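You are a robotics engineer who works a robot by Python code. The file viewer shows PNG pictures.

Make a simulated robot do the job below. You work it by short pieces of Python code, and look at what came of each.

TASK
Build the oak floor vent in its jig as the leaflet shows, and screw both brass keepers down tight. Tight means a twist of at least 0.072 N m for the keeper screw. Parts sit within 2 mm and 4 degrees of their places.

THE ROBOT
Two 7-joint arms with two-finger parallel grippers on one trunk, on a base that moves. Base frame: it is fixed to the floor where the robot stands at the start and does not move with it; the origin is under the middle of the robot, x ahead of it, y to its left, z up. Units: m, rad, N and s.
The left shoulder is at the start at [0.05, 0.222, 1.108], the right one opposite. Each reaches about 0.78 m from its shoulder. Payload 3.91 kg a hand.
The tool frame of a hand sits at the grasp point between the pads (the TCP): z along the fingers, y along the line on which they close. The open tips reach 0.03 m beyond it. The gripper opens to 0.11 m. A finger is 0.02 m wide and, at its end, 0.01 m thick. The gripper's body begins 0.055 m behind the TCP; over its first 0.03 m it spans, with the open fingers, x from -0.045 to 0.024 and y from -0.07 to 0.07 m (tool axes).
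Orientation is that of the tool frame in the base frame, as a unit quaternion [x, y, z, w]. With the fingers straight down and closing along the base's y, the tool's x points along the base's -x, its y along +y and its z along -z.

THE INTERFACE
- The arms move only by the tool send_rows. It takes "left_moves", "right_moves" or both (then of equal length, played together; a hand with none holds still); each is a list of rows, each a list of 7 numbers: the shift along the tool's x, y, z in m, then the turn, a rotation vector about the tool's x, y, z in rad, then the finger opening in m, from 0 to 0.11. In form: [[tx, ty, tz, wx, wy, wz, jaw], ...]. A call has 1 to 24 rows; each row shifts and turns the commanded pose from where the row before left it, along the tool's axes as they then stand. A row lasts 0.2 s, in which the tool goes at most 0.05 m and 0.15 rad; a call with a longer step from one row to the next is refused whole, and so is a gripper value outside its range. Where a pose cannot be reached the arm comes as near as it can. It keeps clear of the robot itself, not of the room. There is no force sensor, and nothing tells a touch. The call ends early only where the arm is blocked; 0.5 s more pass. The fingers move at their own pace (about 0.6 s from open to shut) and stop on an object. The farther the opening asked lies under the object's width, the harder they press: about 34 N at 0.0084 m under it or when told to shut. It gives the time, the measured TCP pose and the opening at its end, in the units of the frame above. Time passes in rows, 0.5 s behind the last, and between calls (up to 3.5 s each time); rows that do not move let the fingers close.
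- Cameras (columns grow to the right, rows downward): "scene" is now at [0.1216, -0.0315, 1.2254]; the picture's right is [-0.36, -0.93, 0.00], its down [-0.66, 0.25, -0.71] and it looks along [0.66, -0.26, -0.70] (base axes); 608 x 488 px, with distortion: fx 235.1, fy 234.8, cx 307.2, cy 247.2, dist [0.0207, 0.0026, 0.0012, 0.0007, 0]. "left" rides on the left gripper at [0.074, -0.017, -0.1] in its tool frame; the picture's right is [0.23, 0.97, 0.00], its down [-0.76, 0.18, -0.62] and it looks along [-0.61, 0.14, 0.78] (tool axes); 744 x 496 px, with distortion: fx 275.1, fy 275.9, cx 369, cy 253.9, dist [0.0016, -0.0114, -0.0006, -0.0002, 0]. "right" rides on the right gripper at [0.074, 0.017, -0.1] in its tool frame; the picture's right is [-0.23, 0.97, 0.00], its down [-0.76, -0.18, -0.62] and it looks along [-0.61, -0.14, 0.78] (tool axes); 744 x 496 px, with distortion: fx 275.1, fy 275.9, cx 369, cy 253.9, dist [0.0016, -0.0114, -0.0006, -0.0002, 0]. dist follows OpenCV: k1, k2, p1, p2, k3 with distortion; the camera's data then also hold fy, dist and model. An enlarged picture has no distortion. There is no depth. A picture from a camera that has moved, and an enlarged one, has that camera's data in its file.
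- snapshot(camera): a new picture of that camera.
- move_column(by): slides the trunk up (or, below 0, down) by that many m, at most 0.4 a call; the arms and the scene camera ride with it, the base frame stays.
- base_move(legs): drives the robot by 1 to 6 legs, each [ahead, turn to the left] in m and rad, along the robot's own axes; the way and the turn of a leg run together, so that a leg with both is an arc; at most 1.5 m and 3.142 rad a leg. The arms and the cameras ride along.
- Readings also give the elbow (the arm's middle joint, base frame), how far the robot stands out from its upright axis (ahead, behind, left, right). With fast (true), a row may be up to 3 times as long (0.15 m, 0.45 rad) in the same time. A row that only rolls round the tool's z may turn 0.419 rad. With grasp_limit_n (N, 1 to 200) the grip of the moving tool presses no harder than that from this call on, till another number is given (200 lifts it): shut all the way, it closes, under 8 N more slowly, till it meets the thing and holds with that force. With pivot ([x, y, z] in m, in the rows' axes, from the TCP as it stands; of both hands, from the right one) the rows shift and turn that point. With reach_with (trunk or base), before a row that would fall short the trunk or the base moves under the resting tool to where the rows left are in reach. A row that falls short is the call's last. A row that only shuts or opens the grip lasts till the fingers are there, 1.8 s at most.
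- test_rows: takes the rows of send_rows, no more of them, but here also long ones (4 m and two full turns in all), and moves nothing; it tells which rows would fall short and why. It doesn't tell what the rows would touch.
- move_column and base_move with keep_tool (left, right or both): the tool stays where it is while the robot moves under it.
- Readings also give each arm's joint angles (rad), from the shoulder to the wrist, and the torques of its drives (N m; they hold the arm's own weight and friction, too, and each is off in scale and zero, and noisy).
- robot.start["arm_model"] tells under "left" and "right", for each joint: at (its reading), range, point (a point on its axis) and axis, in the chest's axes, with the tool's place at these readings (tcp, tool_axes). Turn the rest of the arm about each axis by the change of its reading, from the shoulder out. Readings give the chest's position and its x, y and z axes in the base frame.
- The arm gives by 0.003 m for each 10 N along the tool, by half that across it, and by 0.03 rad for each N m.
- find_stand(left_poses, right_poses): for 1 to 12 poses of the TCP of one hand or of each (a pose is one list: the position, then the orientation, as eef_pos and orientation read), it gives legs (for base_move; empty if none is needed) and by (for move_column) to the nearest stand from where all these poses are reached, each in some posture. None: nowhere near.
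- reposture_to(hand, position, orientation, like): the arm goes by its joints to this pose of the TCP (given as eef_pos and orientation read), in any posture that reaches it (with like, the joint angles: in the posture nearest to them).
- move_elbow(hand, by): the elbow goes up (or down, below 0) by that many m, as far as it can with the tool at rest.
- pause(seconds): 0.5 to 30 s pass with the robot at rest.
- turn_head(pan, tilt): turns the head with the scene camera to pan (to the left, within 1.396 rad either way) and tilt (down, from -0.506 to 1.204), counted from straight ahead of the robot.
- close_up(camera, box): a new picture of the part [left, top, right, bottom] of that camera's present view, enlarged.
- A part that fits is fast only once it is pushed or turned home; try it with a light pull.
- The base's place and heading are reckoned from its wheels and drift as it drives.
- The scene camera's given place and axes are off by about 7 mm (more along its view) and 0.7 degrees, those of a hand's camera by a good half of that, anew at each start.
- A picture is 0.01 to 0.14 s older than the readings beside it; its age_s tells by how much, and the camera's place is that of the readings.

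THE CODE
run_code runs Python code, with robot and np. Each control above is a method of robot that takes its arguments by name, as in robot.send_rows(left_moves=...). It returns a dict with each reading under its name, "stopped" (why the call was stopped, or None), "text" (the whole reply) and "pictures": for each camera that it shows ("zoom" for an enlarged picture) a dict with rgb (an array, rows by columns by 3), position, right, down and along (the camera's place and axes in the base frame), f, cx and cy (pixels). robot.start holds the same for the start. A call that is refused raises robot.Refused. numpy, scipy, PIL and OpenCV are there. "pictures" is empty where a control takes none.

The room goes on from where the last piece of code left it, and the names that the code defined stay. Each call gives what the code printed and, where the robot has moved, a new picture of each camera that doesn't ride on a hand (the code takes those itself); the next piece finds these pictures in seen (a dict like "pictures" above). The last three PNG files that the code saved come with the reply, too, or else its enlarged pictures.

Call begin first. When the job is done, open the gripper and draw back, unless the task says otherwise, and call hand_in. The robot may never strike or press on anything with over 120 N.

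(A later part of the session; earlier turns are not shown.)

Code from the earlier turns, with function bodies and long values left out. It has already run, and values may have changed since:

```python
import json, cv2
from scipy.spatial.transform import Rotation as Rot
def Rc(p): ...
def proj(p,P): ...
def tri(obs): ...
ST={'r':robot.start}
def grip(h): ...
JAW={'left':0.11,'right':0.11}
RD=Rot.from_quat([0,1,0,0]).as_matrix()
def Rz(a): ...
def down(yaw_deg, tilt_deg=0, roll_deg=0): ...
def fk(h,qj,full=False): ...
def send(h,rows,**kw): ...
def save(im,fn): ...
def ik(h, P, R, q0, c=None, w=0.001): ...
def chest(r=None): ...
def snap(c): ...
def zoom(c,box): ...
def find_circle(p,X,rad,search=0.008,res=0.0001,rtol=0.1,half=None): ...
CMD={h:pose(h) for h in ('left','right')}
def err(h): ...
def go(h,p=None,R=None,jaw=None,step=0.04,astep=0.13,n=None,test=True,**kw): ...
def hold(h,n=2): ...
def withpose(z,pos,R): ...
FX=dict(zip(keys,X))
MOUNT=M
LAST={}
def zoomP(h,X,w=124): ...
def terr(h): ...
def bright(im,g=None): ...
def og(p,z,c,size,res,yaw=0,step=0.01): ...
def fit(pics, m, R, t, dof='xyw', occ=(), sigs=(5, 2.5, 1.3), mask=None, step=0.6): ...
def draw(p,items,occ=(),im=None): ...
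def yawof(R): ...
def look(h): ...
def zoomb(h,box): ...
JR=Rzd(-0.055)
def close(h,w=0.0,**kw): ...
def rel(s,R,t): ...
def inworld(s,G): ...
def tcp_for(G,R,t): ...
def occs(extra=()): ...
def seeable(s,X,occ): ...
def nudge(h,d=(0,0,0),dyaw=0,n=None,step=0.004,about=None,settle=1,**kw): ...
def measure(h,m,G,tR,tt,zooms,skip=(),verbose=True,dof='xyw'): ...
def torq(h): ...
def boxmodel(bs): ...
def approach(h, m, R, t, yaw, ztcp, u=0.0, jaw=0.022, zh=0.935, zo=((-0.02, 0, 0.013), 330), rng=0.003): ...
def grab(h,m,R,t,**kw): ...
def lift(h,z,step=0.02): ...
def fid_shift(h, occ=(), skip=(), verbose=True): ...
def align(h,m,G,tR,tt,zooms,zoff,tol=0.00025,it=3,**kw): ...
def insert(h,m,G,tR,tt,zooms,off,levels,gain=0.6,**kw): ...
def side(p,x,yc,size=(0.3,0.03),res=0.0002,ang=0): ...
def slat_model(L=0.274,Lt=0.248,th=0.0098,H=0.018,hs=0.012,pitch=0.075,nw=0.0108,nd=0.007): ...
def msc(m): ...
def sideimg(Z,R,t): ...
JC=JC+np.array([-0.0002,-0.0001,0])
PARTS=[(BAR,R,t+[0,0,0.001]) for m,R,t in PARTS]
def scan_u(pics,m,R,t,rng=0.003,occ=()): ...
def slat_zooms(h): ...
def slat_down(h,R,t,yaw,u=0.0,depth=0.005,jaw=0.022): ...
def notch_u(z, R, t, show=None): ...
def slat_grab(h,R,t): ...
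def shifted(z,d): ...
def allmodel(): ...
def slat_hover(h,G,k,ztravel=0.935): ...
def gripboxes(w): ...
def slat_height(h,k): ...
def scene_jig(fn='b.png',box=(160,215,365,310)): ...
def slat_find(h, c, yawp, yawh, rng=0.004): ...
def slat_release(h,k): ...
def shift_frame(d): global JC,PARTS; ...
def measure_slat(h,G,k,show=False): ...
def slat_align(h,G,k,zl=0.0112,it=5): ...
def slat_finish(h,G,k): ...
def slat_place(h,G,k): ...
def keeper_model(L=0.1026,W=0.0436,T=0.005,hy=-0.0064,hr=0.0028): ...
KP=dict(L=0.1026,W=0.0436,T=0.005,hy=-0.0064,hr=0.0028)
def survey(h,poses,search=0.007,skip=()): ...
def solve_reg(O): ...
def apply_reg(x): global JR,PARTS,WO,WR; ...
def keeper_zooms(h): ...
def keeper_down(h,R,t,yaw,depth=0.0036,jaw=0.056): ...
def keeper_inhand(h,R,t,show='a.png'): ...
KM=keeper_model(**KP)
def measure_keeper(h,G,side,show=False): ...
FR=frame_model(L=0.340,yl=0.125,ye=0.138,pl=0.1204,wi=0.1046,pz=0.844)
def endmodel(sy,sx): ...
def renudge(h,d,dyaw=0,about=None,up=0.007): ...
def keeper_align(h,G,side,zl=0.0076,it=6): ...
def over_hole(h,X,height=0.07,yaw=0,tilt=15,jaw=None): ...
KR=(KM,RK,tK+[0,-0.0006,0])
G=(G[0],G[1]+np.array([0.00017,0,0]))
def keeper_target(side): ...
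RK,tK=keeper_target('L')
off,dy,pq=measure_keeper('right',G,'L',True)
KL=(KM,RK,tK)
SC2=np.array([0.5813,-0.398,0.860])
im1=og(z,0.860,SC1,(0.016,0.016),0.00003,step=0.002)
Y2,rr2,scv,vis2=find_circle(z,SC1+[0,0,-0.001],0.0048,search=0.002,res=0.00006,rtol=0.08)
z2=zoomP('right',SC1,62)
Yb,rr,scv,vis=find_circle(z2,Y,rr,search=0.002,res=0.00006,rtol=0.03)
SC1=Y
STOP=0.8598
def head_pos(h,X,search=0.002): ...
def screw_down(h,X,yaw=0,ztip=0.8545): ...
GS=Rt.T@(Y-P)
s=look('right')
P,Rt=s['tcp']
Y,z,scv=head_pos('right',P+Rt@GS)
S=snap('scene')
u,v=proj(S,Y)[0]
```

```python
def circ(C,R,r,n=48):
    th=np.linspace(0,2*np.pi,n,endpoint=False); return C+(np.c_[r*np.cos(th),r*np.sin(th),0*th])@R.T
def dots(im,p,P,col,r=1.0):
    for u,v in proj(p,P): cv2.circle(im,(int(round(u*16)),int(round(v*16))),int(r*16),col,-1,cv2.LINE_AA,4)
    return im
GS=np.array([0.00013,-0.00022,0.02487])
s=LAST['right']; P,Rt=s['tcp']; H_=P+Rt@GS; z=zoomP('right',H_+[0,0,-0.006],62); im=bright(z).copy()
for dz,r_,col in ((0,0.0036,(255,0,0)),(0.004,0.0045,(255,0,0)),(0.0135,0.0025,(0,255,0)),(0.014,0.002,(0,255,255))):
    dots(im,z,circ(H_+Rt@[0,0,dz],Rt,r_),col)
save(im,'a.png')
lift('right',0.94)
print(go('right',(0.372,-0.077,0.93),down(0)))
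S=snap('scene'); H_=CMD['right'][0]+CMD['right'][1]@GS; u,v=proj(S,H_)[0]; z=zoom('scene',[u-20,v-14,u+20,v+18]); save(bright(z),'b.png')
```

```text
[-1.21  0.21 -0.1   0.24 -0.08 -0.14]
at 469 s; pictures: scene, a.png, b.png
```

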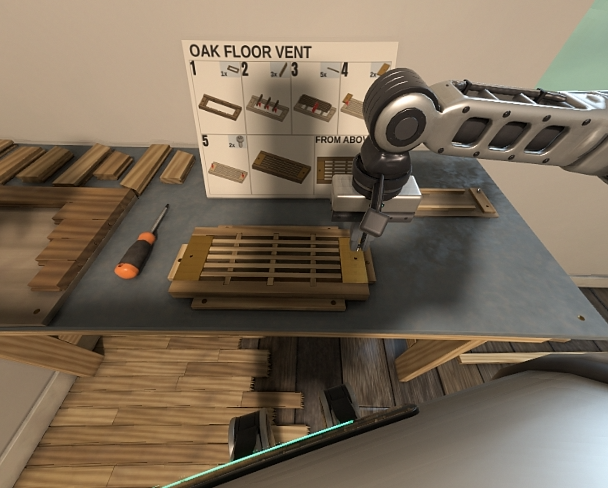

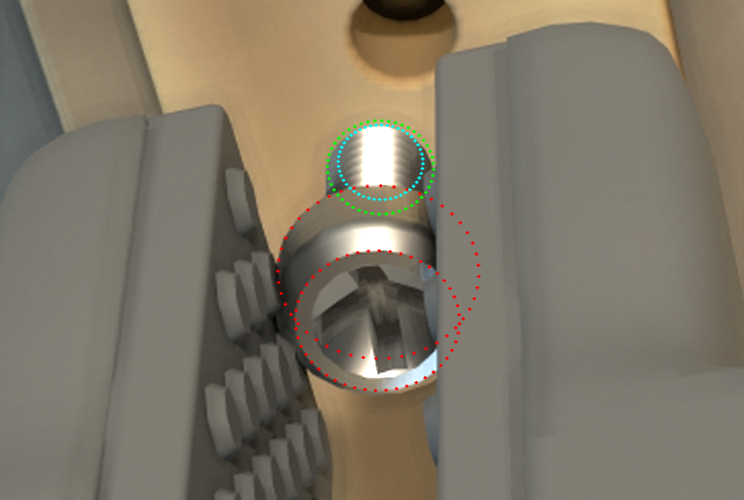

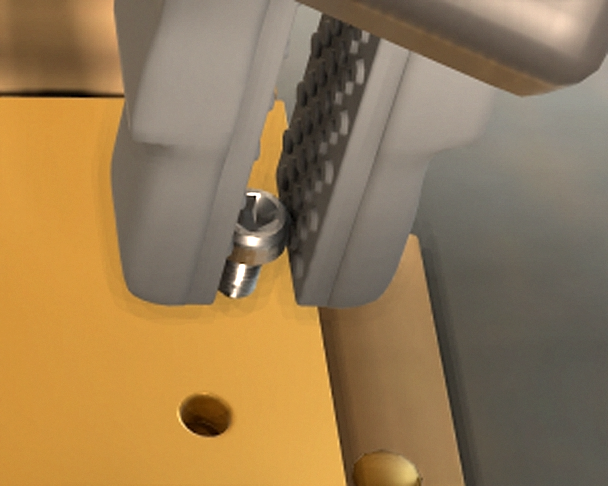

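```python
def q7(h): return ST['r'][h+'_joint angles'][6]
def roll(h,ang,rate=0.4,dz=0.0,**kw):
    # ang>0: clockwise seen from above with the tool pointing down
    n=int(np.ceil(abs(ang)/(rate if dz==0 else min(rate,0.145)))); p,R=CMD[h]
    rows=[[0,0,float(dz/n),0,0,float(ang/n),JAW[h]]]*n
    r=send(h,rows,**kw); CMD[h]=(p+R@[0,0,dz],R@Rz(ang))
    if r['stopped']: print('STOP',r['stopped'],err(h))
    return r
print(q7('right'))
roll('right',-0.4); print(q7('right'))
SG=np.sign(1)
roll('right',-2.75-q7('right')); print(ST['r']['right_joint angles'],err('right'))
TIP=GS+[0,0,0.014]
def hole_pos(h,side,show=None):
    s=LAST[h]; m,R,t=KR if side=='R' else KL; H_=t+R@[0,KP['hy'],0]; P,Rt=s['tcp']
    z=zoomP(h,H_,62); Y,rr,scv,vis=find_circle(z,H_,0.0034,search=0.002,res=0.00006,rtol=0.03)
    zs=[zoomP(h,H_+Rt@[0.03,0,0],300)]
    Rq,tq,sc=fit(zs,KM,R,t+(Y-H_),'xyzw',sigs=(2.5,1.3),occ=[(FR.boxes,JR,JC)])
    dz=np.clip(tq[2]-t[2],-0.001,0.001)*0.4
    o,d_=s['position'],Y-s['position']; Y2=o+d_*(Y[2]+dz-o[2])/d_[2]
    if show: save(np.vstack([dots(bright(z).copy(),z,circ(Y,np.eye(3),rr,24),(255,0,0)),draw(zs[0],[(KM,Rq,tq,(255,0,0))])]),show)
    return Y2,np.round((tq+Rq@[0,KP['hy'],0]-Y)*1000,2),round(scv,2)
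HR=np.array([0.3714,-0.0777,0.8638])
print(go('right',HR+[0,0,0.009]-CMD['right'][1]@TIP,step=0.004)); hold('right',1)
s=look('right'); Y,e,scv=hole_pos('right','R','a.png'); P,Rt=s['tcp']; print(Y,e,scv,'tip-hole',(P+Rt@TIP-Y)*1000)
```

```text
1.593
1.187
[1.473, 0.909, -1.412, 2.239, 1.573, -1.67, -2.74] [-1.3827 -0.2633  0.4     0.0714 -0.2461 -0.3153]
[-1.46 -0.04 -0.47  0.07 -0.25 -0.16]
[ 0.3715 -0.0781  0.864 ] [0.11 0.27 0.57] 1.28 tip-hole [-1.4085  0.2997  8.554 ]
at 474 s; pictures: scene, a.png
```

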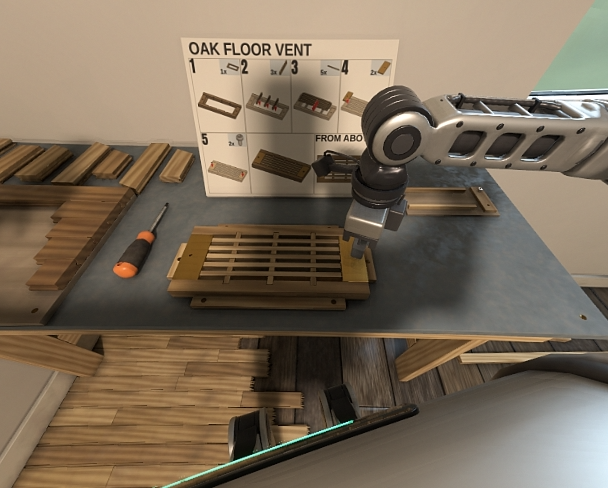

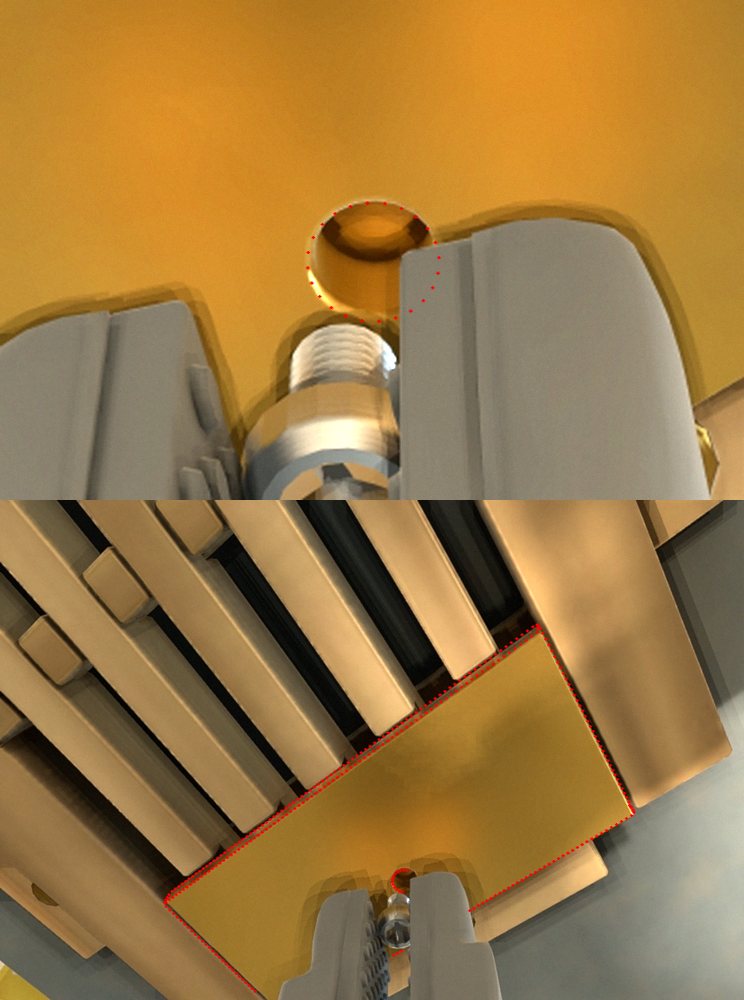

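```python
def screw_align(h,side,TIPt,aim,zl=0.004,it=6):
    for i in range(it):
        s=look(h); Y,e,scv=hole_pos(h,side,'a.png'); P,Rt=s['tcp']; off=P+Rt@TIPt-Y-np.r_[aim,0]
        print('tip-aim',np.round(off*1000,2),'edge-circle',e,scv,terr(h))
        if i>0 and np.abs(off[:2]).max()<0.00025 and abs(off[2]-zl)<0.001 or i==it-1: break
        renudge(h,(-0.85*off[0],-0.85*off[1],(zl-off[2])*0.9),up=0.005)
    return off
off=screw_align('right','R',TIP,(0.0001,0.00025))
```

```text
tip-aim [-1.49  0.26  8.64] edge-circle [-0.02  0.23  0.36] 1.23 [-1.49 -0.13 -0.22  0.06 -0.19 -0.16]
tip-aim [0.06 0.45 5.54] edge-circle [ 0.18 -0.02 -0.42] 1.16 [-0.71  0.56  0.55  0.07 -0.18 -0.15]
tip-aim [-0.11 -0.87  2.68] edge-circle [0.12 0.66 0.71] 1.39 [-1.81 -0.32 -0.48  0.07 -0.18 -0.13]
tip-aim [-0.19  0.05  4.92] edge-circle [0.28 0.61 1.  ] 1.21 [-1.97  0.28  0.7   0.1  -0.19 -0.08]
at 479 s; pictures: scene, a.png
```

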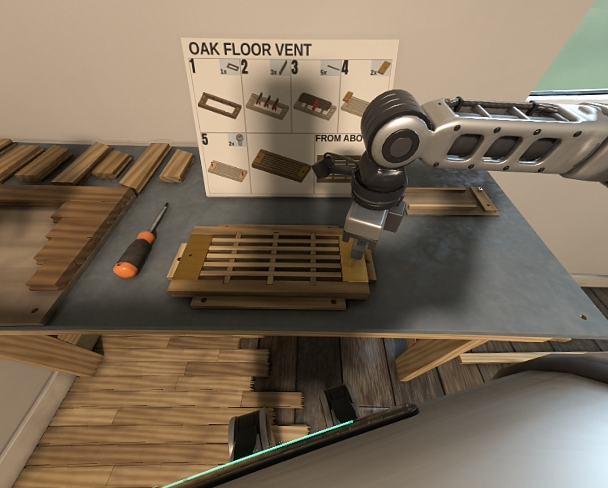

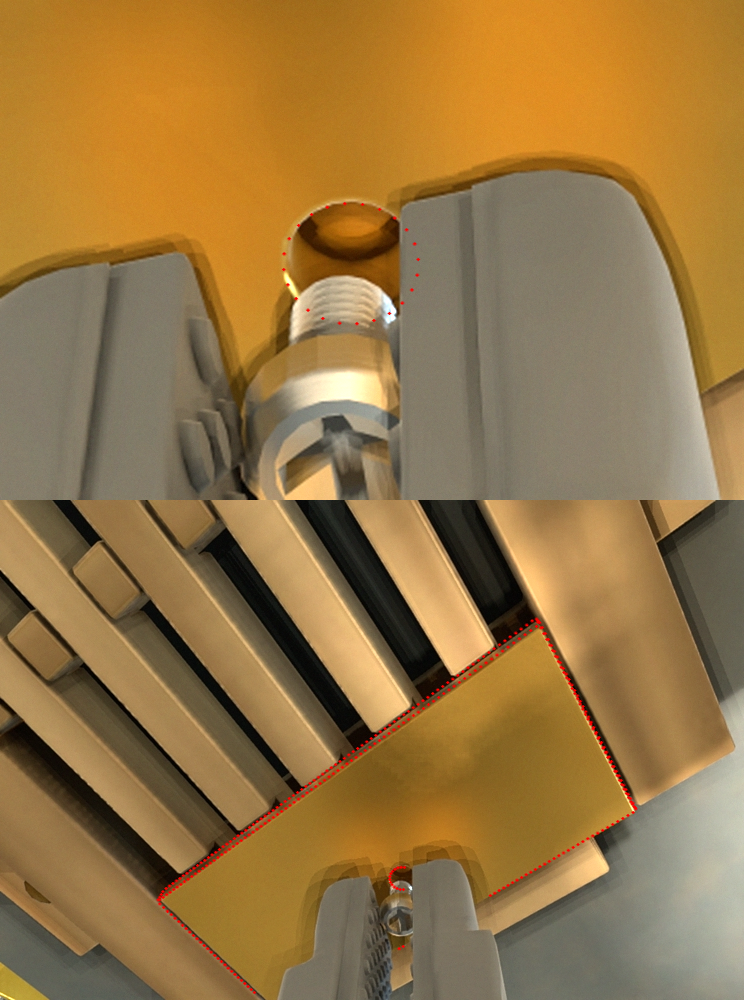

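```python
def screw_state(h,side,show=None,held=True):
    s=look(h); P,Rt=s['tcp']; m,R,t=KR if side=='R' else KL; H_=t+R@[0,KP['hy'],0]
    zs=[zoomP(h,H_+Rt@[0.03,0,0],300)]
    Rq,tq,sc=fit(zs,KM,R,t,'xyzw',sigs=(3,1.3),occ=[(FR.boxes,JR,JC)]); Hq=tq+Rq@[0,KP['hy'],0]
    Y,z,scv=head_pos(h,P+Rt@GS,search=0.0012)
    zk=(tq[2]+t[2])/2
    print('head above keeper',round((Y[2]-zk)*1000,2),'xy',np.round((Y-Hq)[:2]*1000,2),'in tool',np.round(Rt.T@(Y-P)*1000,2),round(scv,2),'keeper',np.round((tq-t)*1000,2),round(yawof(Rq@R.T),2),'terr',terr(h),'tq',torq(h),'grip',grip(h))
    if show: save(bright(zoomP(h,Y,100)),show)
    return Y[2]-zk
nudge('right',(0.0001,0,-0.0075),step=0.0012); hh=screw_state('right','R','a.png')
if hh<0.0125:
    nudge('right',(0,0,-0.003),step=0.001); hh=screw_state('right','R','b.png')
```

```text
head above keeper 10.24 xy [-1.17  0.16] in tool [-0.03 -0.17 24.87] 1.3 keeper [ 0.66 -0.33  0.61] -0.07 terr [-1.5  -0.09 -0.59  0.11 -0.18 -0.15] tq [ 5.99  0.65  6.08  0.32  0.06  0.02 -0.03] grip 0.0077
head above keeper 6.94 xy [-0.96 -0.06] in tool [-0.02 -0.17 24.87] 1.24 keeper [0.23 0.07 0.19] -0.07 terr [-1.72  0.09 -1.1   0.07 -0.16 -0.14] tq [ 6.09  0.57  6.6   0.37 -0.04  0.12 -0.04] grip 0.0077
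at 482 s; pictures: scene, a.png, b.png
```

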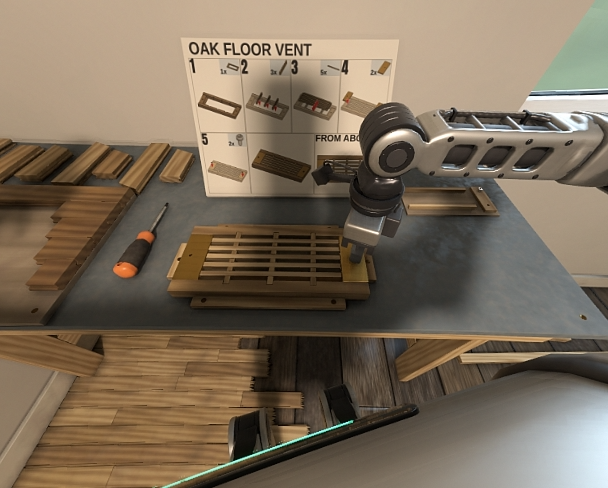

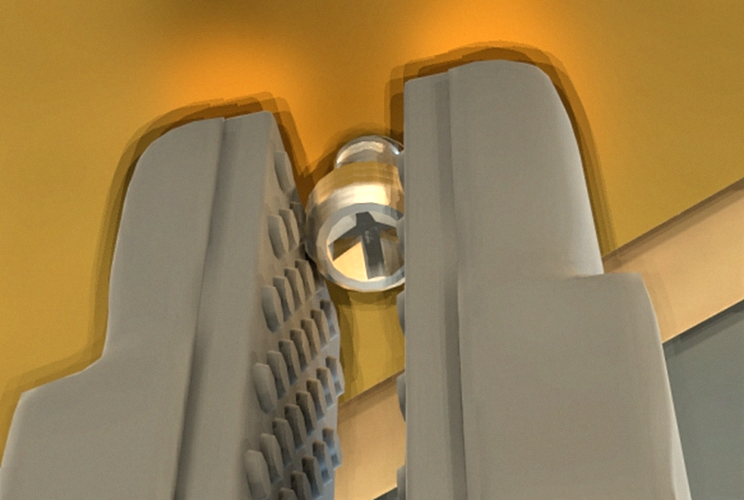

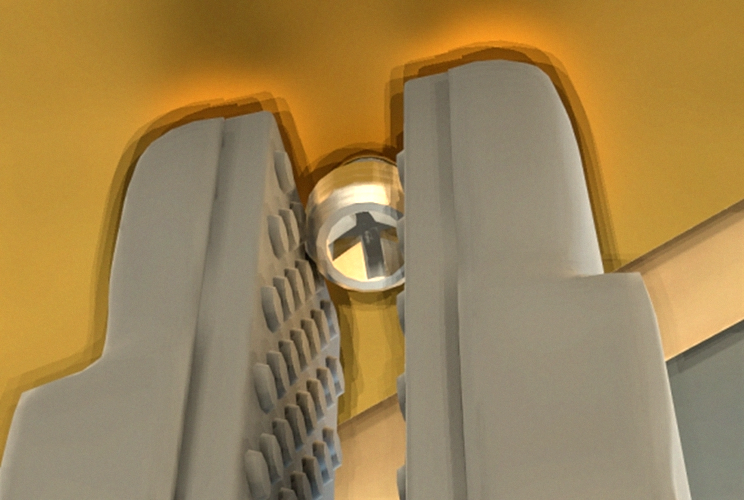

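```python
nudge('right',(0.0004,0,-0.001),step=0.001); hh=screw_state('right','R')
for i in range(3):
    roll('right',1.85,dz=0.00024); hold('right',1); print(q7('right'),end=' '); hh=screw_state('right','R','a.png')
```

```text
head above keeper 7.06 xy [ 0.   -0.08] in tool [-0.04 -0.18 24.87] 1.25 keeper [-0.74  0.26  0.63] 0.02 terr [-2.04  0.35  0.25 -0.09 -0.02 -0.07] tq [ 6.3  -0.02  6.71 -0.17 -0.34  0.66 -0.07] grip 0.0077
-0.916 head above keeper 7.16 xy [-0.54  1.07] in tool [-0.1  -0.18 24.87] 1.14 keeper [ 1.21 -0.27 -0.23] 0.19 terr [-0.78  0.73  0.16  0.08  0.08  0.13] tq [ 5.74  0.68  6.15  0.03  0.03 -0.13  0.04] grip 0.0077
0.939 head above keeper 5.8 xy [1.   1.93] in tool [-0.05 -0.24 24.87] 1.2 keeper [-0.28 -1.51  3.16] 0.47 terr [-1.03  0.6   0.73  0.34 -0.33 -0.26] tq [ 4.55  1.74  4.66  0.94  0.63 -0.55 -0.06] grip 0.0077
2.772 head above keeper 7.09 xy [0.24 0.12] in tool [-0.15 -0.38 24.87] 1.26 keeper [-0.   -0.77  0.13] -0.04 terr [-0.85 -0.19  0.75 -0.06  0.22  0.05] tq [ 6.17  1.18  6.46  0.18 -0.53  0.14 -0.06] grip 0.0077
at 492 s; pictures: scene, a.png
```

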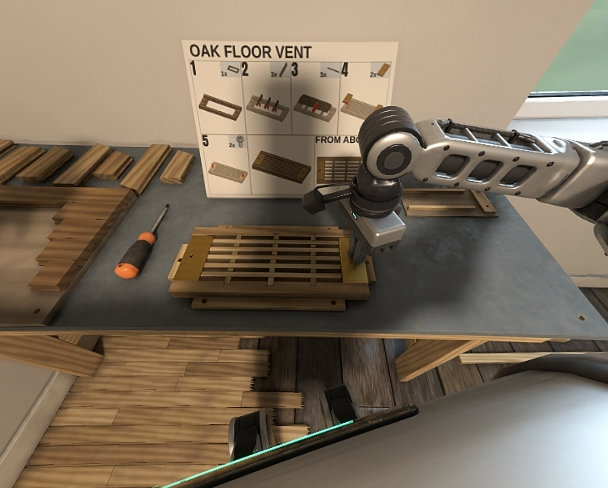

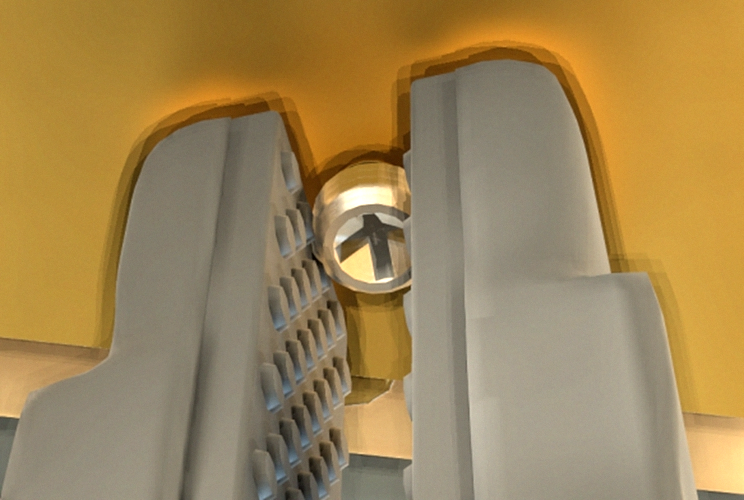

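```python
def ikw(h,p,R,q0=None,w=1e-3):
    c,C=chest(); q0=np.array(ST['r'][h+'_joint angles']) if q0 is None else q0
    return ik(h,C.T@(np.array(p)-c),C.T@R,q0,w=w)
def campose(h,cpos,target,tilt,dyaw=0):
    d=np.array(target)-cpos; yaw=np.degrees(np.arctan2(d[1],d[0]))+dyaw; R=down(yaw,tilt)
    return np.array(cpos)-R@MOUNT[h][0],R,yaw
print(ST['r']['left_joint angles'],CMD['left'][0])
for cp in ((0.30,0.16,0.905),(0.25,0.13,0.90),(0.22,0.10,0.90)):
    for dy in (0,20,35):
        p,R,yaw=campose('left',np.array(cp),HR,-62,dy); qq,e,ea=ikw('left',p,R)
        pts=fk('left',qq,True)[2]; c,C=chest()
        print(cp,dy,round(yaw),p,np.round(qq,2),round(e,4),round(ea,3),'elbow',c+C@pts[3],'wrist',c+C@pts[5])
```

```text
[1.616, 1.248, -1.299, 1.662, -1.52, 1.883, -2.63] [0.3  0.5  1.02]
(0.3, 0.16, 0.905) 0 -73 [0.3522 0.0492 0.9213] [ 1.84  0.54 -2.25  2.09 -2.14 -0.11 -2.66] 0.0 0.0 elbow [0.2028 0.4285 1.1697] wrist [0.3039 0.2099 1.0106]
(0.3, 0.16, 0.905) 20 -53 [0.3869 0.0738 0.9213] [ 0.97  0.71 -1.29  2.16 -2.24  0.64 -2.89] 0.0 0.0 elbow [0.1361 0.4528 0.9815] wrist [0.2866 0.2082 1.0106]
(0.3, 0.16, 0.905) 35 -38 [0.4063 0.0992 0.9213] [ 0.9   0.7  -1.24  2.2  -2.6   0.79 -2.52] 0.0 0.0 elbow [0.1295 0.4491 0.9685] wrist [0.2746 0.2031 1.0106]
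(0.25, 0.13, 0.9) 0 -60 [0.3268 0.0346 0.9163] [ 0.9   0.68 -1.32  2.3  -2.36  0.7  -2.84] 0.0 0.0 elbow [0.133  0.4432 0.963 ] wrist [0.2421 0.1794 1.0056]
(0.25, 0.13, 0.9) 20 -40 [0.3547 0.0666 0.9163] [ 0.84  0.67 -1.31  2.35 -2.79  0.91 -2.4 ] 0.0 0.0 elbow [0.1265 0.4394 0.9518] wrist [0.2257 0.1737 1.0056]
(0.25, 0.13, 0.9) 35 -25 [0.3676 0.0959 0.9163] [ 0.32  0.41 -0.77  2.37 -2.86  1.21 -2.78] 0.0044 0.048 elbow [0.0602 0.3546 0.8506] wrist [0.2221 0.1766 1.0101]
(0.22, 0.1, 0.9) 0 -50 [0.3123 0.0196 0.9163] [ 0.82  0.59 -1.36  2.4  -2.76  0.92 -2.48] 0.0 0.0 elbow [0.1382 0.4202 0.9382] wrist [0.2035 0.1472 1.0056]
(0.22, 0.1, 0.9) 20 -30 [0.3343 0.056  0.9163] [ 0.32  0.38 -0.87  2.43 -2.86  1.24 -2.78] 0.0074 0.08 elbow [0.0626 0.3469 0.8476] wrist [0.2017 0.1553 1.0129]
(0.22, 0.1, 0.9) 35 -15 [0.3418 0.0871 0.9163] [ 2.36 -0.4  -2.53  2.44 -2.86  1.26 -0.16] 0.0029 0.03 elbow [0.2195 0.1574 1.2903] wrist [0.1775 0.121  1.0071]
at 492 s; pictures: none, as the robot has not moved
```

```python
SHOT=[]
def scene_shot(X,w=16):
    S=snap('scene'); u,v=proj(S,X)[0]; key=tuple(np.round(X[:2],2))
    BOX.setdefault(key,[round(u-w*1.25),round(v-w),round(u+w*1.25),round(v+w)])
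    z=zoom('scene',BOX[key]); SHOT.append(z); return z
BOX={}
PS=CMD['right'][0].copy()
print(close('right',0.02)); nudge('right',(0,0,0.025),step=0.008)
roll('right',-1.2); hold('right',1)
z=scene_shot(HR); save(bright(z),'a.png')
s=look('right'); save(bright(zoomP('right',HR,62)),'b.png'); print(yawof(CMD['right'][1]@RD.T))
```

```text
0.0199
-0.7448451336700701
at 496 s; pictures: scene, a.png, b.png
```

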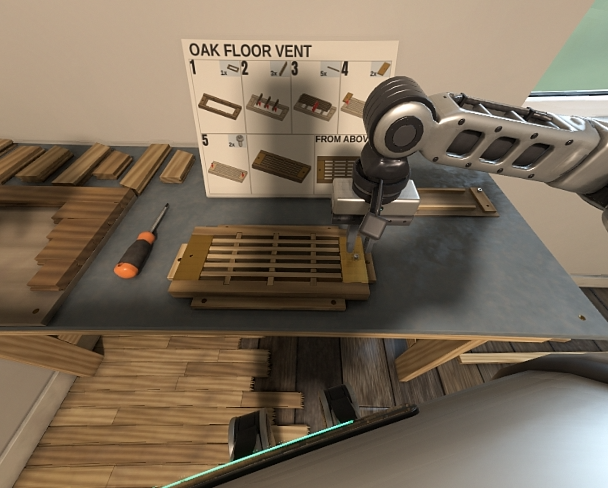

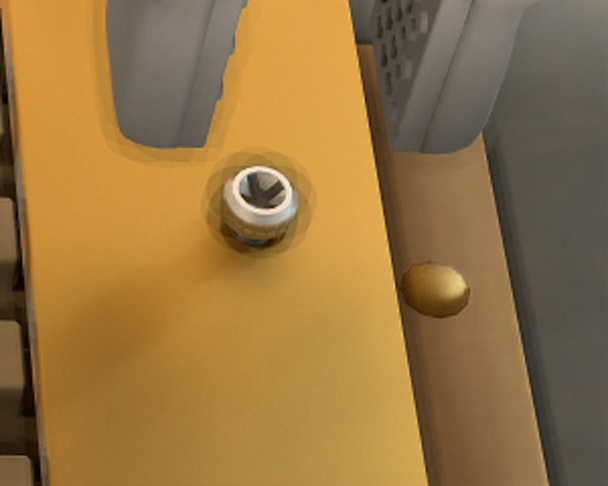

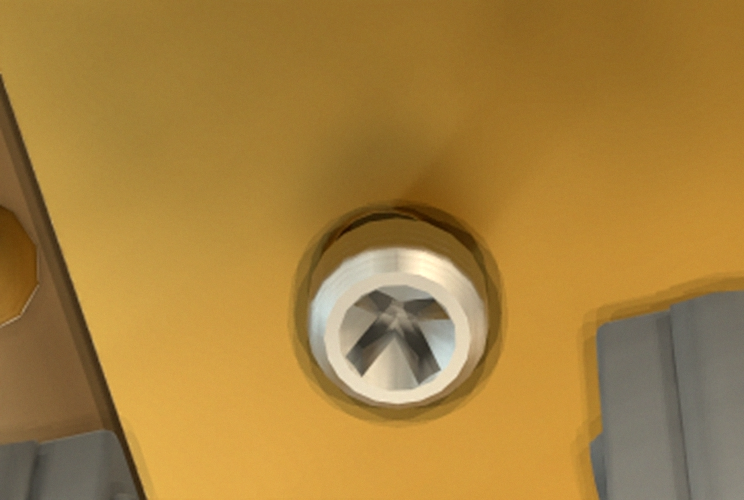

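```python
def scene_height(z,side,h0=0.007):
    ins=FX['ins'+side]; cl=FX['cl'+side]
    Yc,rr,sv,vis=find_circle(z,cl,0.00435,search=0.012,res=0.0002,rtol=0.03); Yc,rr,sv,vis=find_circle(z,Yc,0.00435,search=0.001,res=0.0001,rtol=0.03)
    z2=withpose(z,z['position']-(Yc-cl),Rc(z)); X=np.r_[ins[:2],0.8638+h0]
    Y,rr,sv,vis=find_circle(z2,X,0.00325,search=0.003,res=0.00006,rtol=0.12)
    o=z2['position']; d=Y-o; hd=d[:2]/np.linalg.norm(d[:2]); tt=((ins[:2]-o[:2])@hd)/(d[:2]@hd); Q=o+tt*d
    return (Q[2]-0.8638)*1000,(Q[:2]-ins[:2])@[-hd[1],hd[0]]*1000,rr*1000
print(scene_height(SHOT[-1],'R'))
def finger_stroke(h,side,hh,depth=0.0036,press=0.0009,ang=5.55,pitch=0.0008):
    X=np.r_[FX['ins'+side][:2],0.8638+hh]; zt=X[2]-depth+0.03
    roll(h,-2.76-q7(h))
    p=CMD[h][0].copy(); p[2]=zt+0.004; go(h,p,step=0.005); nudge(h,(0,0,-0.004),step=0.002)
    for i in range(4):
        s=look(h); Y,z,scv=head_pos(h,X); P,Rt=s['tcp']; g=Rt.T@(Y-P); dz=zt-P[2]
        print('  in tool',np.round(g*1000,2),round(scv,2),'tq',torq(h))
        if np.abs(g[:2]).max()<0.00035 and abs(dz)<0.0005 or i==3: break
        renudge(h,0.8*(Rt@np.r_[g[:2],0]+[0,0,dz]),up=0.004)
    print('  grip',close(h)); nudge(h,(0,0,-press),step=0.001); print('  tq',torq(h))
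    for i in range(3):
        roll(h,ang/3,dz=pitch*ang/3/2/np.pi); print('  q7',q7(h),'tq',torq(h),'err',np.round(err(h),2))
    nudge(h,(0,0,press*0.7),step=0.001)
    close(h,0.02); nudge(h,(0,0,0.02),step=0.008)
    roll(h,-1.2); hold(h,1)
    z=scene_shot(FX['ins'+side]+[0,0,0.006]); return z
z=finger_stroke('right','R',0.007); save(bright(z),'a.png'); print(scene_height(z,'R',0.0065))
```

```text
(np.float64(7.414106044356217), np.float64(-0.764148121090695), np.float64(2.7651402970411305))
  in tool [-0.7  -0.63 27.14] 1.3 tq [ 5.82  1.39  6.14  0.53  0.03  0.02 -0.03]
  in tool [-0.73 -0.64 26.27] 1.3 tq [ 5.81  1.26  6.12  0.4   0.04  0.04 -0.03]
  in tool [ 0.74 -0.15 26.28] 1.33 tq [ 5.69  1.33  5.98  0.43  0.    0.01 -0.04]
  in tool [-0.5   0.47 26.51] 1.32 tq [ 5.69  1.08  6.13  0.47  0.02  0.03 -0.04]
  grip 0.0081
  tq [ 5.41  1.02  5.4   0.45  0.01  0.21 -0.03]
  q7 -0.915 tq [4.11 1.19 4.38 0.51 0.55 0.1  0.  ] err [-1.18  0.28  2.63  0.05 -0.36  0.25]
  q7 0.93 tq [ 4.84  1.01  5.4   0.63  0.07 -0.07  0.  ] err [-1.53  0.38  2.57  0.   -0.26  0.06]
  q7 2.768 tq [ 4.95  1.6   5.49  0.71 -0.02  0.19  0.  ] err [-1.39  0.94  1.9   0.1  -0.05 -0.07]
(np.float64(6.083282223343089), np.float64(-0.8321151663539411), np.float64(2.7735917748021404))
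at 520 s; pictures: scene, a.png
```

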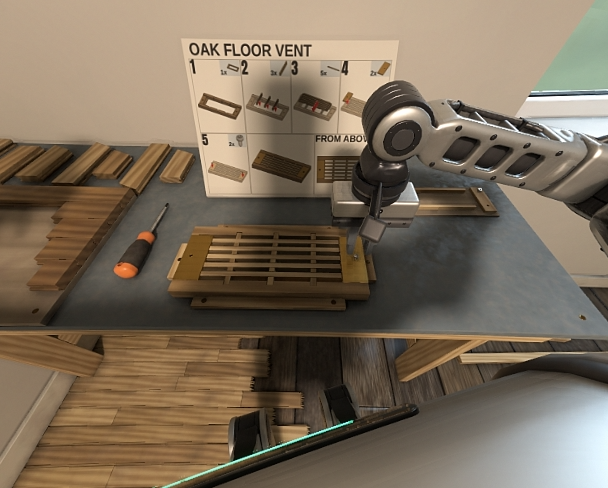

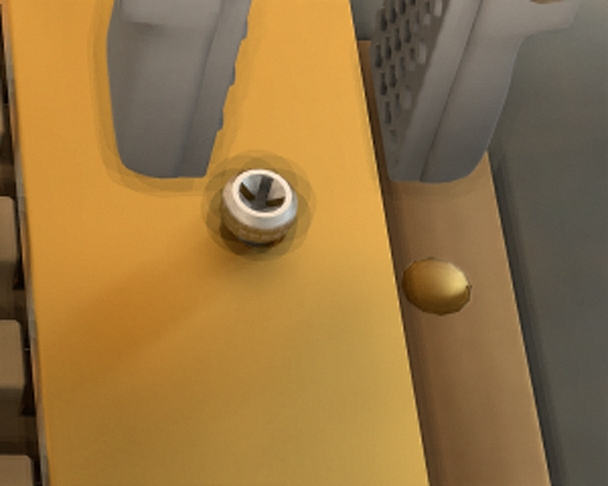

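```python
def gauge(side,h0,show='a.png'):
    m,R,t=KR if side=='R' else KL; H_=t+R@[0,KP['hy'],0]
    S=snap('scene'); u,v=proj(S,H_)[0]; z=zoom('scene',[u-45,v-36,u+45,v+36]); cl=FX['cl'+side]
    Yc,rr,sv,vis=find_circle(z,cl,0.00435,search=0.012,res=0.0002,rtol=0.03); Yc,rr,sv,vis=find_circle(z,Yc,0.00435,search=0.001,res=0.0001,rtol=0.03)
    z2=withpose(z,z['position']-(Yc-cl),Rc(z))
    P,Rt=CMD['right']; oc=[(FR.boxes,JR,JC),(gripboxes(grip('right')),Rt,P)]
    Rq,tq,sc=fit([z2],KM,R,t,'xyw',sigs=(2.5,1.3),occ=oc,mask=lambda P:np.hypot(P[:,0],P[:,1]-KP['hy'])>0.006); Hq=tq+Rq@[0,KP['hy'],0]
    X=np.r_[Hq[:2],0.8638+h0]; Y,rr,sv,vis=find_circle(z2,X,0.0028,search=0.002,res=0.00006,rtol=0.05)
    o=z2['position']; d=Y-o; hd=d[:2]/np.linalg.norm(d[:2]); tt=((Hq[:2]-o[:2])@hd)/(d[:2]@hd); Q=o+tt*d
    print('GAUGE head top above keeper',round((Q[2]-0.8638)*1000,2),'side',round((Q[:2]-Hq[:2])@[-hd[1],hd[0]]*1000,2),'keeper',np.round((tq-t)*1000,2),round(yawof(Rq@R.T),2),sc)
    if show: save(dots(draw(z2,[(KM,Rq,tq,(255,0,0))],occ=oc),z2,circ(Y,np.eye(3),rr,12),(0,255,0)),show)
    return Q[2]-0.8638
h1=gauge('R',0.006,'b.png')
z=finger_stroke('right','R',0.0062,depth=0.0034,press=0.0003); h2=gauge('R',0.0055)
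```

```text
GAUGE head top above keeper 5.65 side 0.5 keeper [-0.18 -0.74  0.  ] -0.15 (np.float64(0.803), 291)
  in tool [-0.34  0.2  27.92] 1.32 tq [ 5.96  1.44  6.07  0.55  0.04  0.04 -0.04]
  in tool [-0.23 -0.69 27.67] 1.32 tq [ 5.91  0.79  6.08  0.59  0.06  0.03 -0.05]
  in tool [ 0.63  1.03 26.21] 1.34 tq [ 5.72  1.56  6.07  0.56  0.05  0.02 -0.04]
  in tool [-0.42 -1.15 26.71] 1.31 tq [ 5.85  1.52  5.99  0.54  0.06  0.03 -0.04]
  grip 0.0077
  tq [ 5.75  1.11  5.86  0.68  0.04  0.03 -0.04]
  q7 -0.92 tq [ 5.31  1.42  6.18  0.54  0.09 -0.18 -0.01] err [-1.05  1.29  1.33  0.07 -0.25  0.23]
  q7 0.923 tq [ 4.95  1.75  5.74  1.48  0.52 -0.1   0.01] err [-0.58  1.12  1.37  0.05 -0.36  0.12]
  q7 2.766 tq [ 5.6   0.84  6.36  0.75 -0.03  0.2  -0.01] err [-2.34  0.05  0.7   0.05 -0.15  0.22]
GAUGE head top above keeper 4.98 side 0.58 keeper [-0.24 -1.08  0.  ] -0.03 (np.float64(0.799), 291)
at 544 s; pictures: scene, b.png, a.png
```

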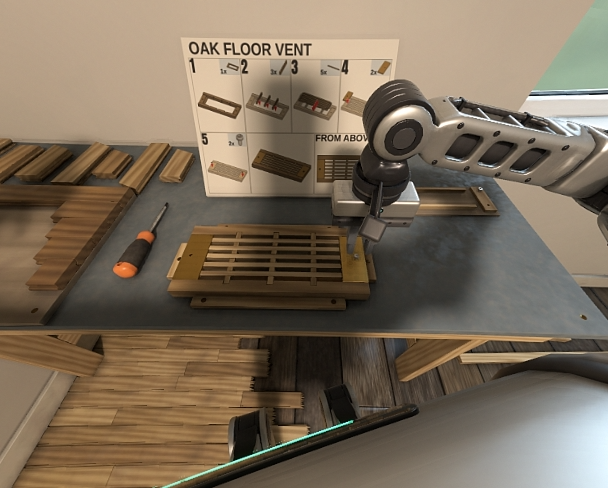

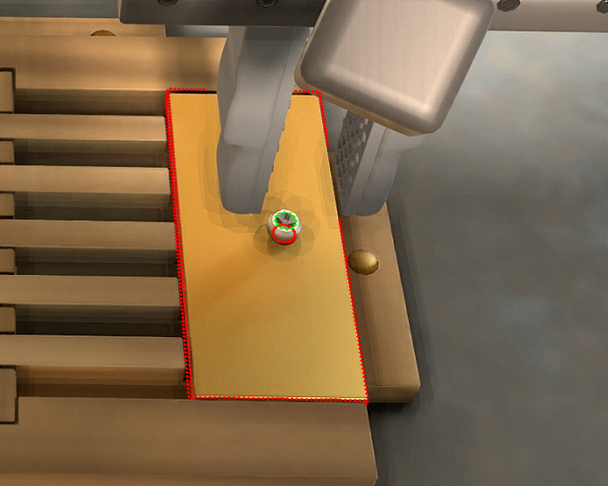

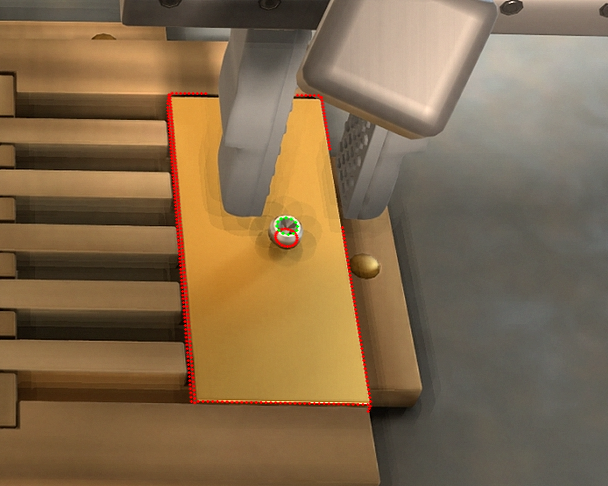

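```python
lift('right',0.95)
print(go('right',(0.50,-0.33,0.95),down(0)))
s=over_hole('right',SC2,height=0.06,jaw=0.02)
Y,z,scv=head_pos('right',np.r_[SC2[:2],STOP]); print(Y,scv); SC2=Y
def screw_down(h,X,yaw=0,ztip=0.8550):
    zt=ztip+0.03
    go(h,(X[0]+0.001,X[1],zt+0.015),down(yaw),jaw=0.02); go(h,(X[0]+0.001,X[1],zt),step=0.003); hold(h,1)
    for i in range(6):
        s=look(h); Y,z,scv=head_pos(h,np.r_[X[:2],STOP]); P,Rt=s['tcp']; g=Rt.T@(Y-P); dz=zt-P[2]
        print('in tool',np.round(g*1000,2),round(scv,2),terr(h))
        if np.abs(g[:2]).max()<0.00033 and abs(dz)<0.0005 or i==5: break
        renudge(h,0.6*(Rt@np.r_[g[:2],0]+[0,0,dz]),up=0.005)
    return Y
Y=screw_down('right',SC2)
print(close('right')); s=look('right'); Y,z,scv=head_pos('right',Y); P,Rt=s['tcp']; GS=Rt.T@(Y-P); print(GS*1000)
nudge('right',(0,0,0.02),step=0.004); s=look('right'); P,Rt=s['tcp']; Y,z,scv=head_pos('right',P+Rt@GS); GS=Rt.T@(Y-P); print(GS*1000,grip('right'))
H_=Y; z=zoomP('right',H_+[0,0,-0.006],62); im=bright(z).copy()
for dz,r_,col in ((0,0.0036,(255,0,0)),(0.004,0.0045,(255,0,0)),(0.0135,0.0025,(0,255,0)),(0.014,0.002,(0,255,255))):
    dots(im,z,circ(H_+Rt@[0,0,dz],Rt,r_),col)
save(im,'a.png')
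```

```text
[1.03 0.85 0.2  0.32 0.16 0.31]
Traceback (most recent call last):
  File "code97", line 4, in <module>
    s=over_hole('right',SC2,height=0.06,jaw=0.02)
  File "code82", line 7, in over_hole
    go(h,p,R,jaw=jaw); hold(h); return look(h)
    ~~^^^^^^^^^^^^^^^
  File "code14", line 17, in go
    raise RuntimeError(t['text'])
RuntimeError: right hand would fall short: row 4 (row 4: the arm is stretched; short by 0.018 m and 0.035 rad; no clear posture reaches the last pose from here; it does with the base 0.1 m ahead and 0.0 to the left; it does with the tool turned by [-0.157, -0.506, 0.0] rad about the base axes; with reach_with the robot looks for a place from which the rows are in reach)
at 547 s; pictures: scene
```

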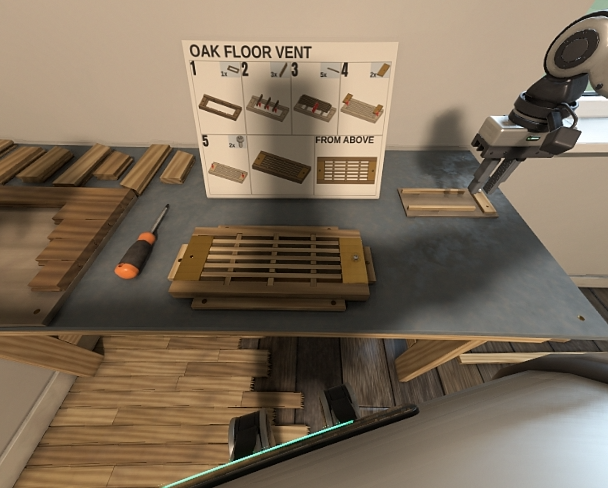

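```python
print(go('right',(SC2[0],SC2[1],0.915),down(0),jaw=0.02)); hold('right',1); s=look('right')
Y,z,scv=head_pos('right',np.r_[SC2[:2],STOP]); print(Y,scv); SC2=Y
def screw_down(h,X,yaw=0,ztip=0.8550):
    zt=ztip+0.03
    go(h,(X[0]+0.001,X[1],zt+0.015),down(yaw),jaw=0.02); go(h,(X[0]+0.001,X[1],zt),step=0.003); hold(h,1)
    for i in range(6):
        s=look(h); Y,z,scv=head_pos(h,np.r_[X[:2],STOP]); P,Rt=s['tcp']; g=Rt.T@(Y-P); dz=zt-P[2]
        print('in tool',np.round(g*1000,2),round(scv,2),terr(h))
        if np.abs(g[:2]).max()<0.00033 and abs(dz)<0.0005 or i==5: break
        renudge(h,0.6*(Rt@np.r_[g[:2],0]+[0,0,dz]),up=0.005)
    return Y
Y=screw_down('right',SC2)
print(close('right')); s=look('right'); Y,z,scv=head_pos('right',Y); P,Rt=s['tcp']; GS=Rt.T@(Y-P); print(GS*1000)
nudge('right',(0,0,0.02),step=0.004); s=look('right'); P,Rt=s['tcp']; Y,z,scv=head_pos('right',P+Rt@GS); GS=Rt.T@(Y-P); print(GS*1000,grip('right'))
H_=Y; z=zoomP('right',H_+[0,0,-0.006],62); im=bright(z).copy()
for dz,r_,col in ((0,0.0036,(255,0,0)),(0.004,0.0045,(255,0,0)),(0.0135,0.0025,(0,255,0)),(0.014,0.002,(0,255,255))):
    dots(im,z,circ(H_+Rt@[0,0,dz],Rt,r_),col)
save(im,'a.png')
```

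```text
[1.11 0.66 1.   0.23 0.03 0.31]
[ 0.5815 -0.3982  0.8598] 1.7904695754960136
in tool [ 2.98 -1.19 25.94] 1.63 [ 1.6   0.77  0.75  0.22 -0.03  0.35]
in tool [ 0.74 -1.05 25.63] 1.76 [1.65 1.84 0.88 0.22 0.   0.31]
in tool [ 0.12 -0.41 26.01] 1.74 [ 1.42  2.08  1.53  0.23 -0.02  0.33]
in tool [-0.03 -0.32 24.66] 1.79 [ 1.4   1.63  0.66  0.17 -0.    0.29]
in tool [ 0.34 -1.01 25.44] 1.77 [ 1.49  3.29  1.12  0.21 -0.05  0.36]
in tool [ 1.24 -0.12 24.07] 1.76 [ 2.39  2.48 -0.1   0.18 -0.02  0.34]
0.0079
[ 1.0938 -0.0229 24.0732]
[ 1.2125 -0.0381 24.0731] 0.0079
at 564 s; pictures: scene, a.png
```

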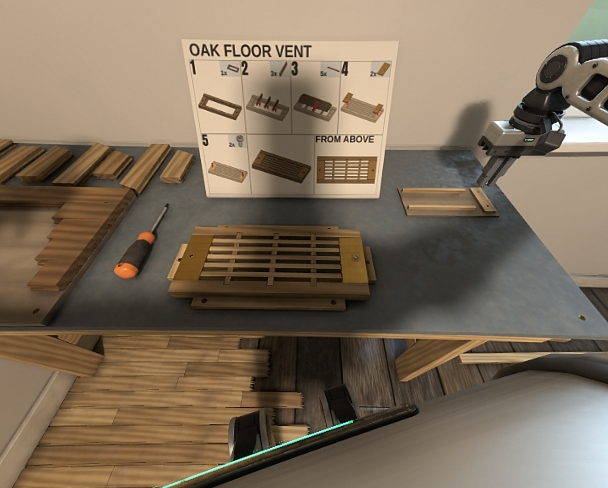

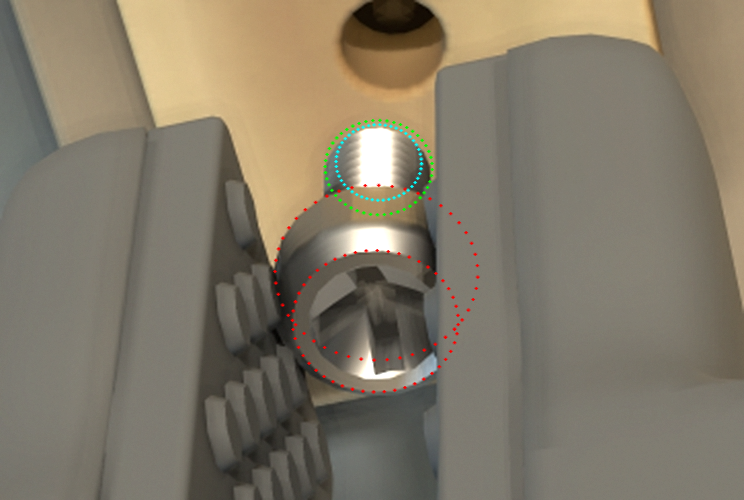

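```python
TIP=GS+[0,0,0.014]
lift('right',0.945)
print(go('right',(0.42,-0.1,0.945),down(0))); 
HL=KL[2]+KL[1]@[0,KP['hy'],0]; print(HL)
print(go('right',HL+[0,-0.001,0.035]-down(0)@TIP,down(0)))
print(go('right',HL+[0.0005,-0.001,0.009]-down(0)@TIP,step=0.004)); hold('right',1)
s=look('right'); Y,e,scv=hole_pos('right','L','a.png'); P,Rt=s['tcp']; print(Y,e,scv,'tip-hole',(P+Rt@TIP-Y)*1000, ST['r']['right_joint angles'])
```

```text
[-0.73 -0.98  3.2   0.13 -0.1   0.31]
[0.3726 0.2305 0.8638]
[-4.02  0.68  1.03  0.24 -0.08  0.31]
[-2.89 -0.19  1.83  0.23  0.03  0.31]
[0.3726 0.2305 0.8642] [0.06 0.7  1.88] 1.25 tip-hole [-2.7093 -1.0252 11.5676] [1.482, -0.164, -1.44, 1.211, 1.436, -1.672, 1.625]
at 571 s; pictures: scene, a.png
```

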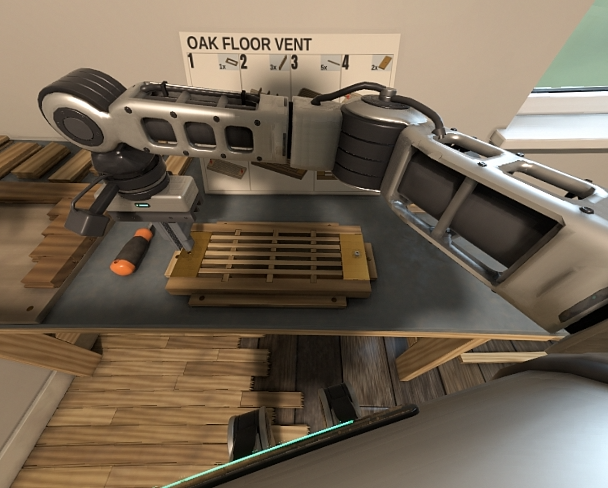

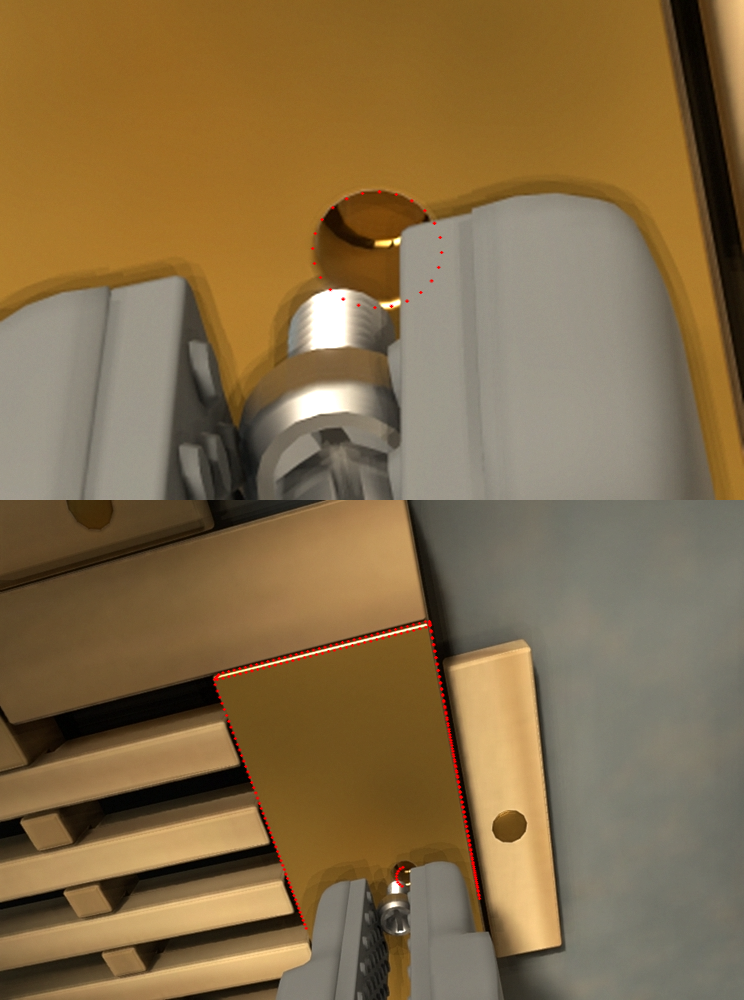

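```python
def recmd(h,k=1.0):
    s=look(h); P,R=s['tcp']; p,Rr=CMD[h]; CMD[h]=(p+k*(P-p),Rot.from_rotvec(k*Rot.from_matrix(R@Rr.T).as_rotvec()).as_matrix()@Rr)
def hole_pos(h,side,show=None):
    s=LAST[h]; m,R,t=KR if side=='R' else KL; H_=t+R@[0,KP['hy'],0]; P,Rt=s['tcp']
    df,n=fid_shift(h,occs(),skip=('insL','insR'),verbose=False); H_=H_+[0,0,df[2]]
    z=zoomP(h,H_,62); Y,rr,scv,vis=find_circle(z,H_,0.0034,search=0.002,res=0.00006,rtol=0.03)
    if show: save(dots(bright(z).copy(),z,circ(Y,np.eye(3),rr,24),(255,0,0)),show)
    return Y,(np.round(df*1000,2),n),round(scv,2)
def screw_align(h,side,TIPt,aim,zl=0.004,it=7):
    for i in range(it):
        s=look(h); Y,e,scv=hole_pos(h,side,'a.png'); P,Rt=s['tcp']; off=P+Rt@TIPt-Y-np.r_[aim,0]
        print('tip-aim',np.round(off*1000,2),e,scv,terr(h))
        if i>0 and np.abs(off[:2]).max()<0.0003 and abs(off[2]-zl)<0.0012 or i==it-1: break
        g=0.9 if i==0 else 0.55
        renudge(h,(-g*off[0],-g*off[1],(zl-off[2])*g),up=0.005)
    return off
off=screw_align('right','L',TIP,(0.00015,0.0001))
```

```text
tip-aim [-3.04 -1.08 11.92] (array([0.34, 0.27, 0.05]), 2) 1.24 [-3.23 -0.21  2.97  0.21 -0.04  0.33]
tip-aim [-0.51  1.2   4.21] (array([0.49, 0.26, 0.13]), 2) 1.48 [-3.27  1.03  2.47  0.25  0.01  0.34]
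tip-aim [-0.45 -0.1   3.87] (array([0.45, 0.61, 0.08]), 2) 1.29 [-3.47  0.71  2.19  0.31  0.07  0.34]
tip-aim [ 0.64 -0.22  3.87] (array([0.33, 0.07, 0.1 ]), 2) 1.34 [-3.18  0.14  2.15  0.2   0.03  0.35]
tip-aim [-0.46 -0.27  3.9 ] (array([-0.31,  0.17, -0.21]), 2) 1.2 [-4.18 -0.04  1.79  0.24  0.01  0.35]
tip-aim [-0.53  0.63  4.2 ] (array([ 0.02, -0.26,  0.32]), 2) 1.53 [-4.13  0.28  2.56  0.23  0.02  0.31]
tip-aim [-0.48  0.44  4.25] (array([0.33, 0.34, 0.2 ]), 2) 1.46 [-3.97  1.    2.61  0.22  0.01  0.31]
at 583 s; pictures: scene, a.png
```

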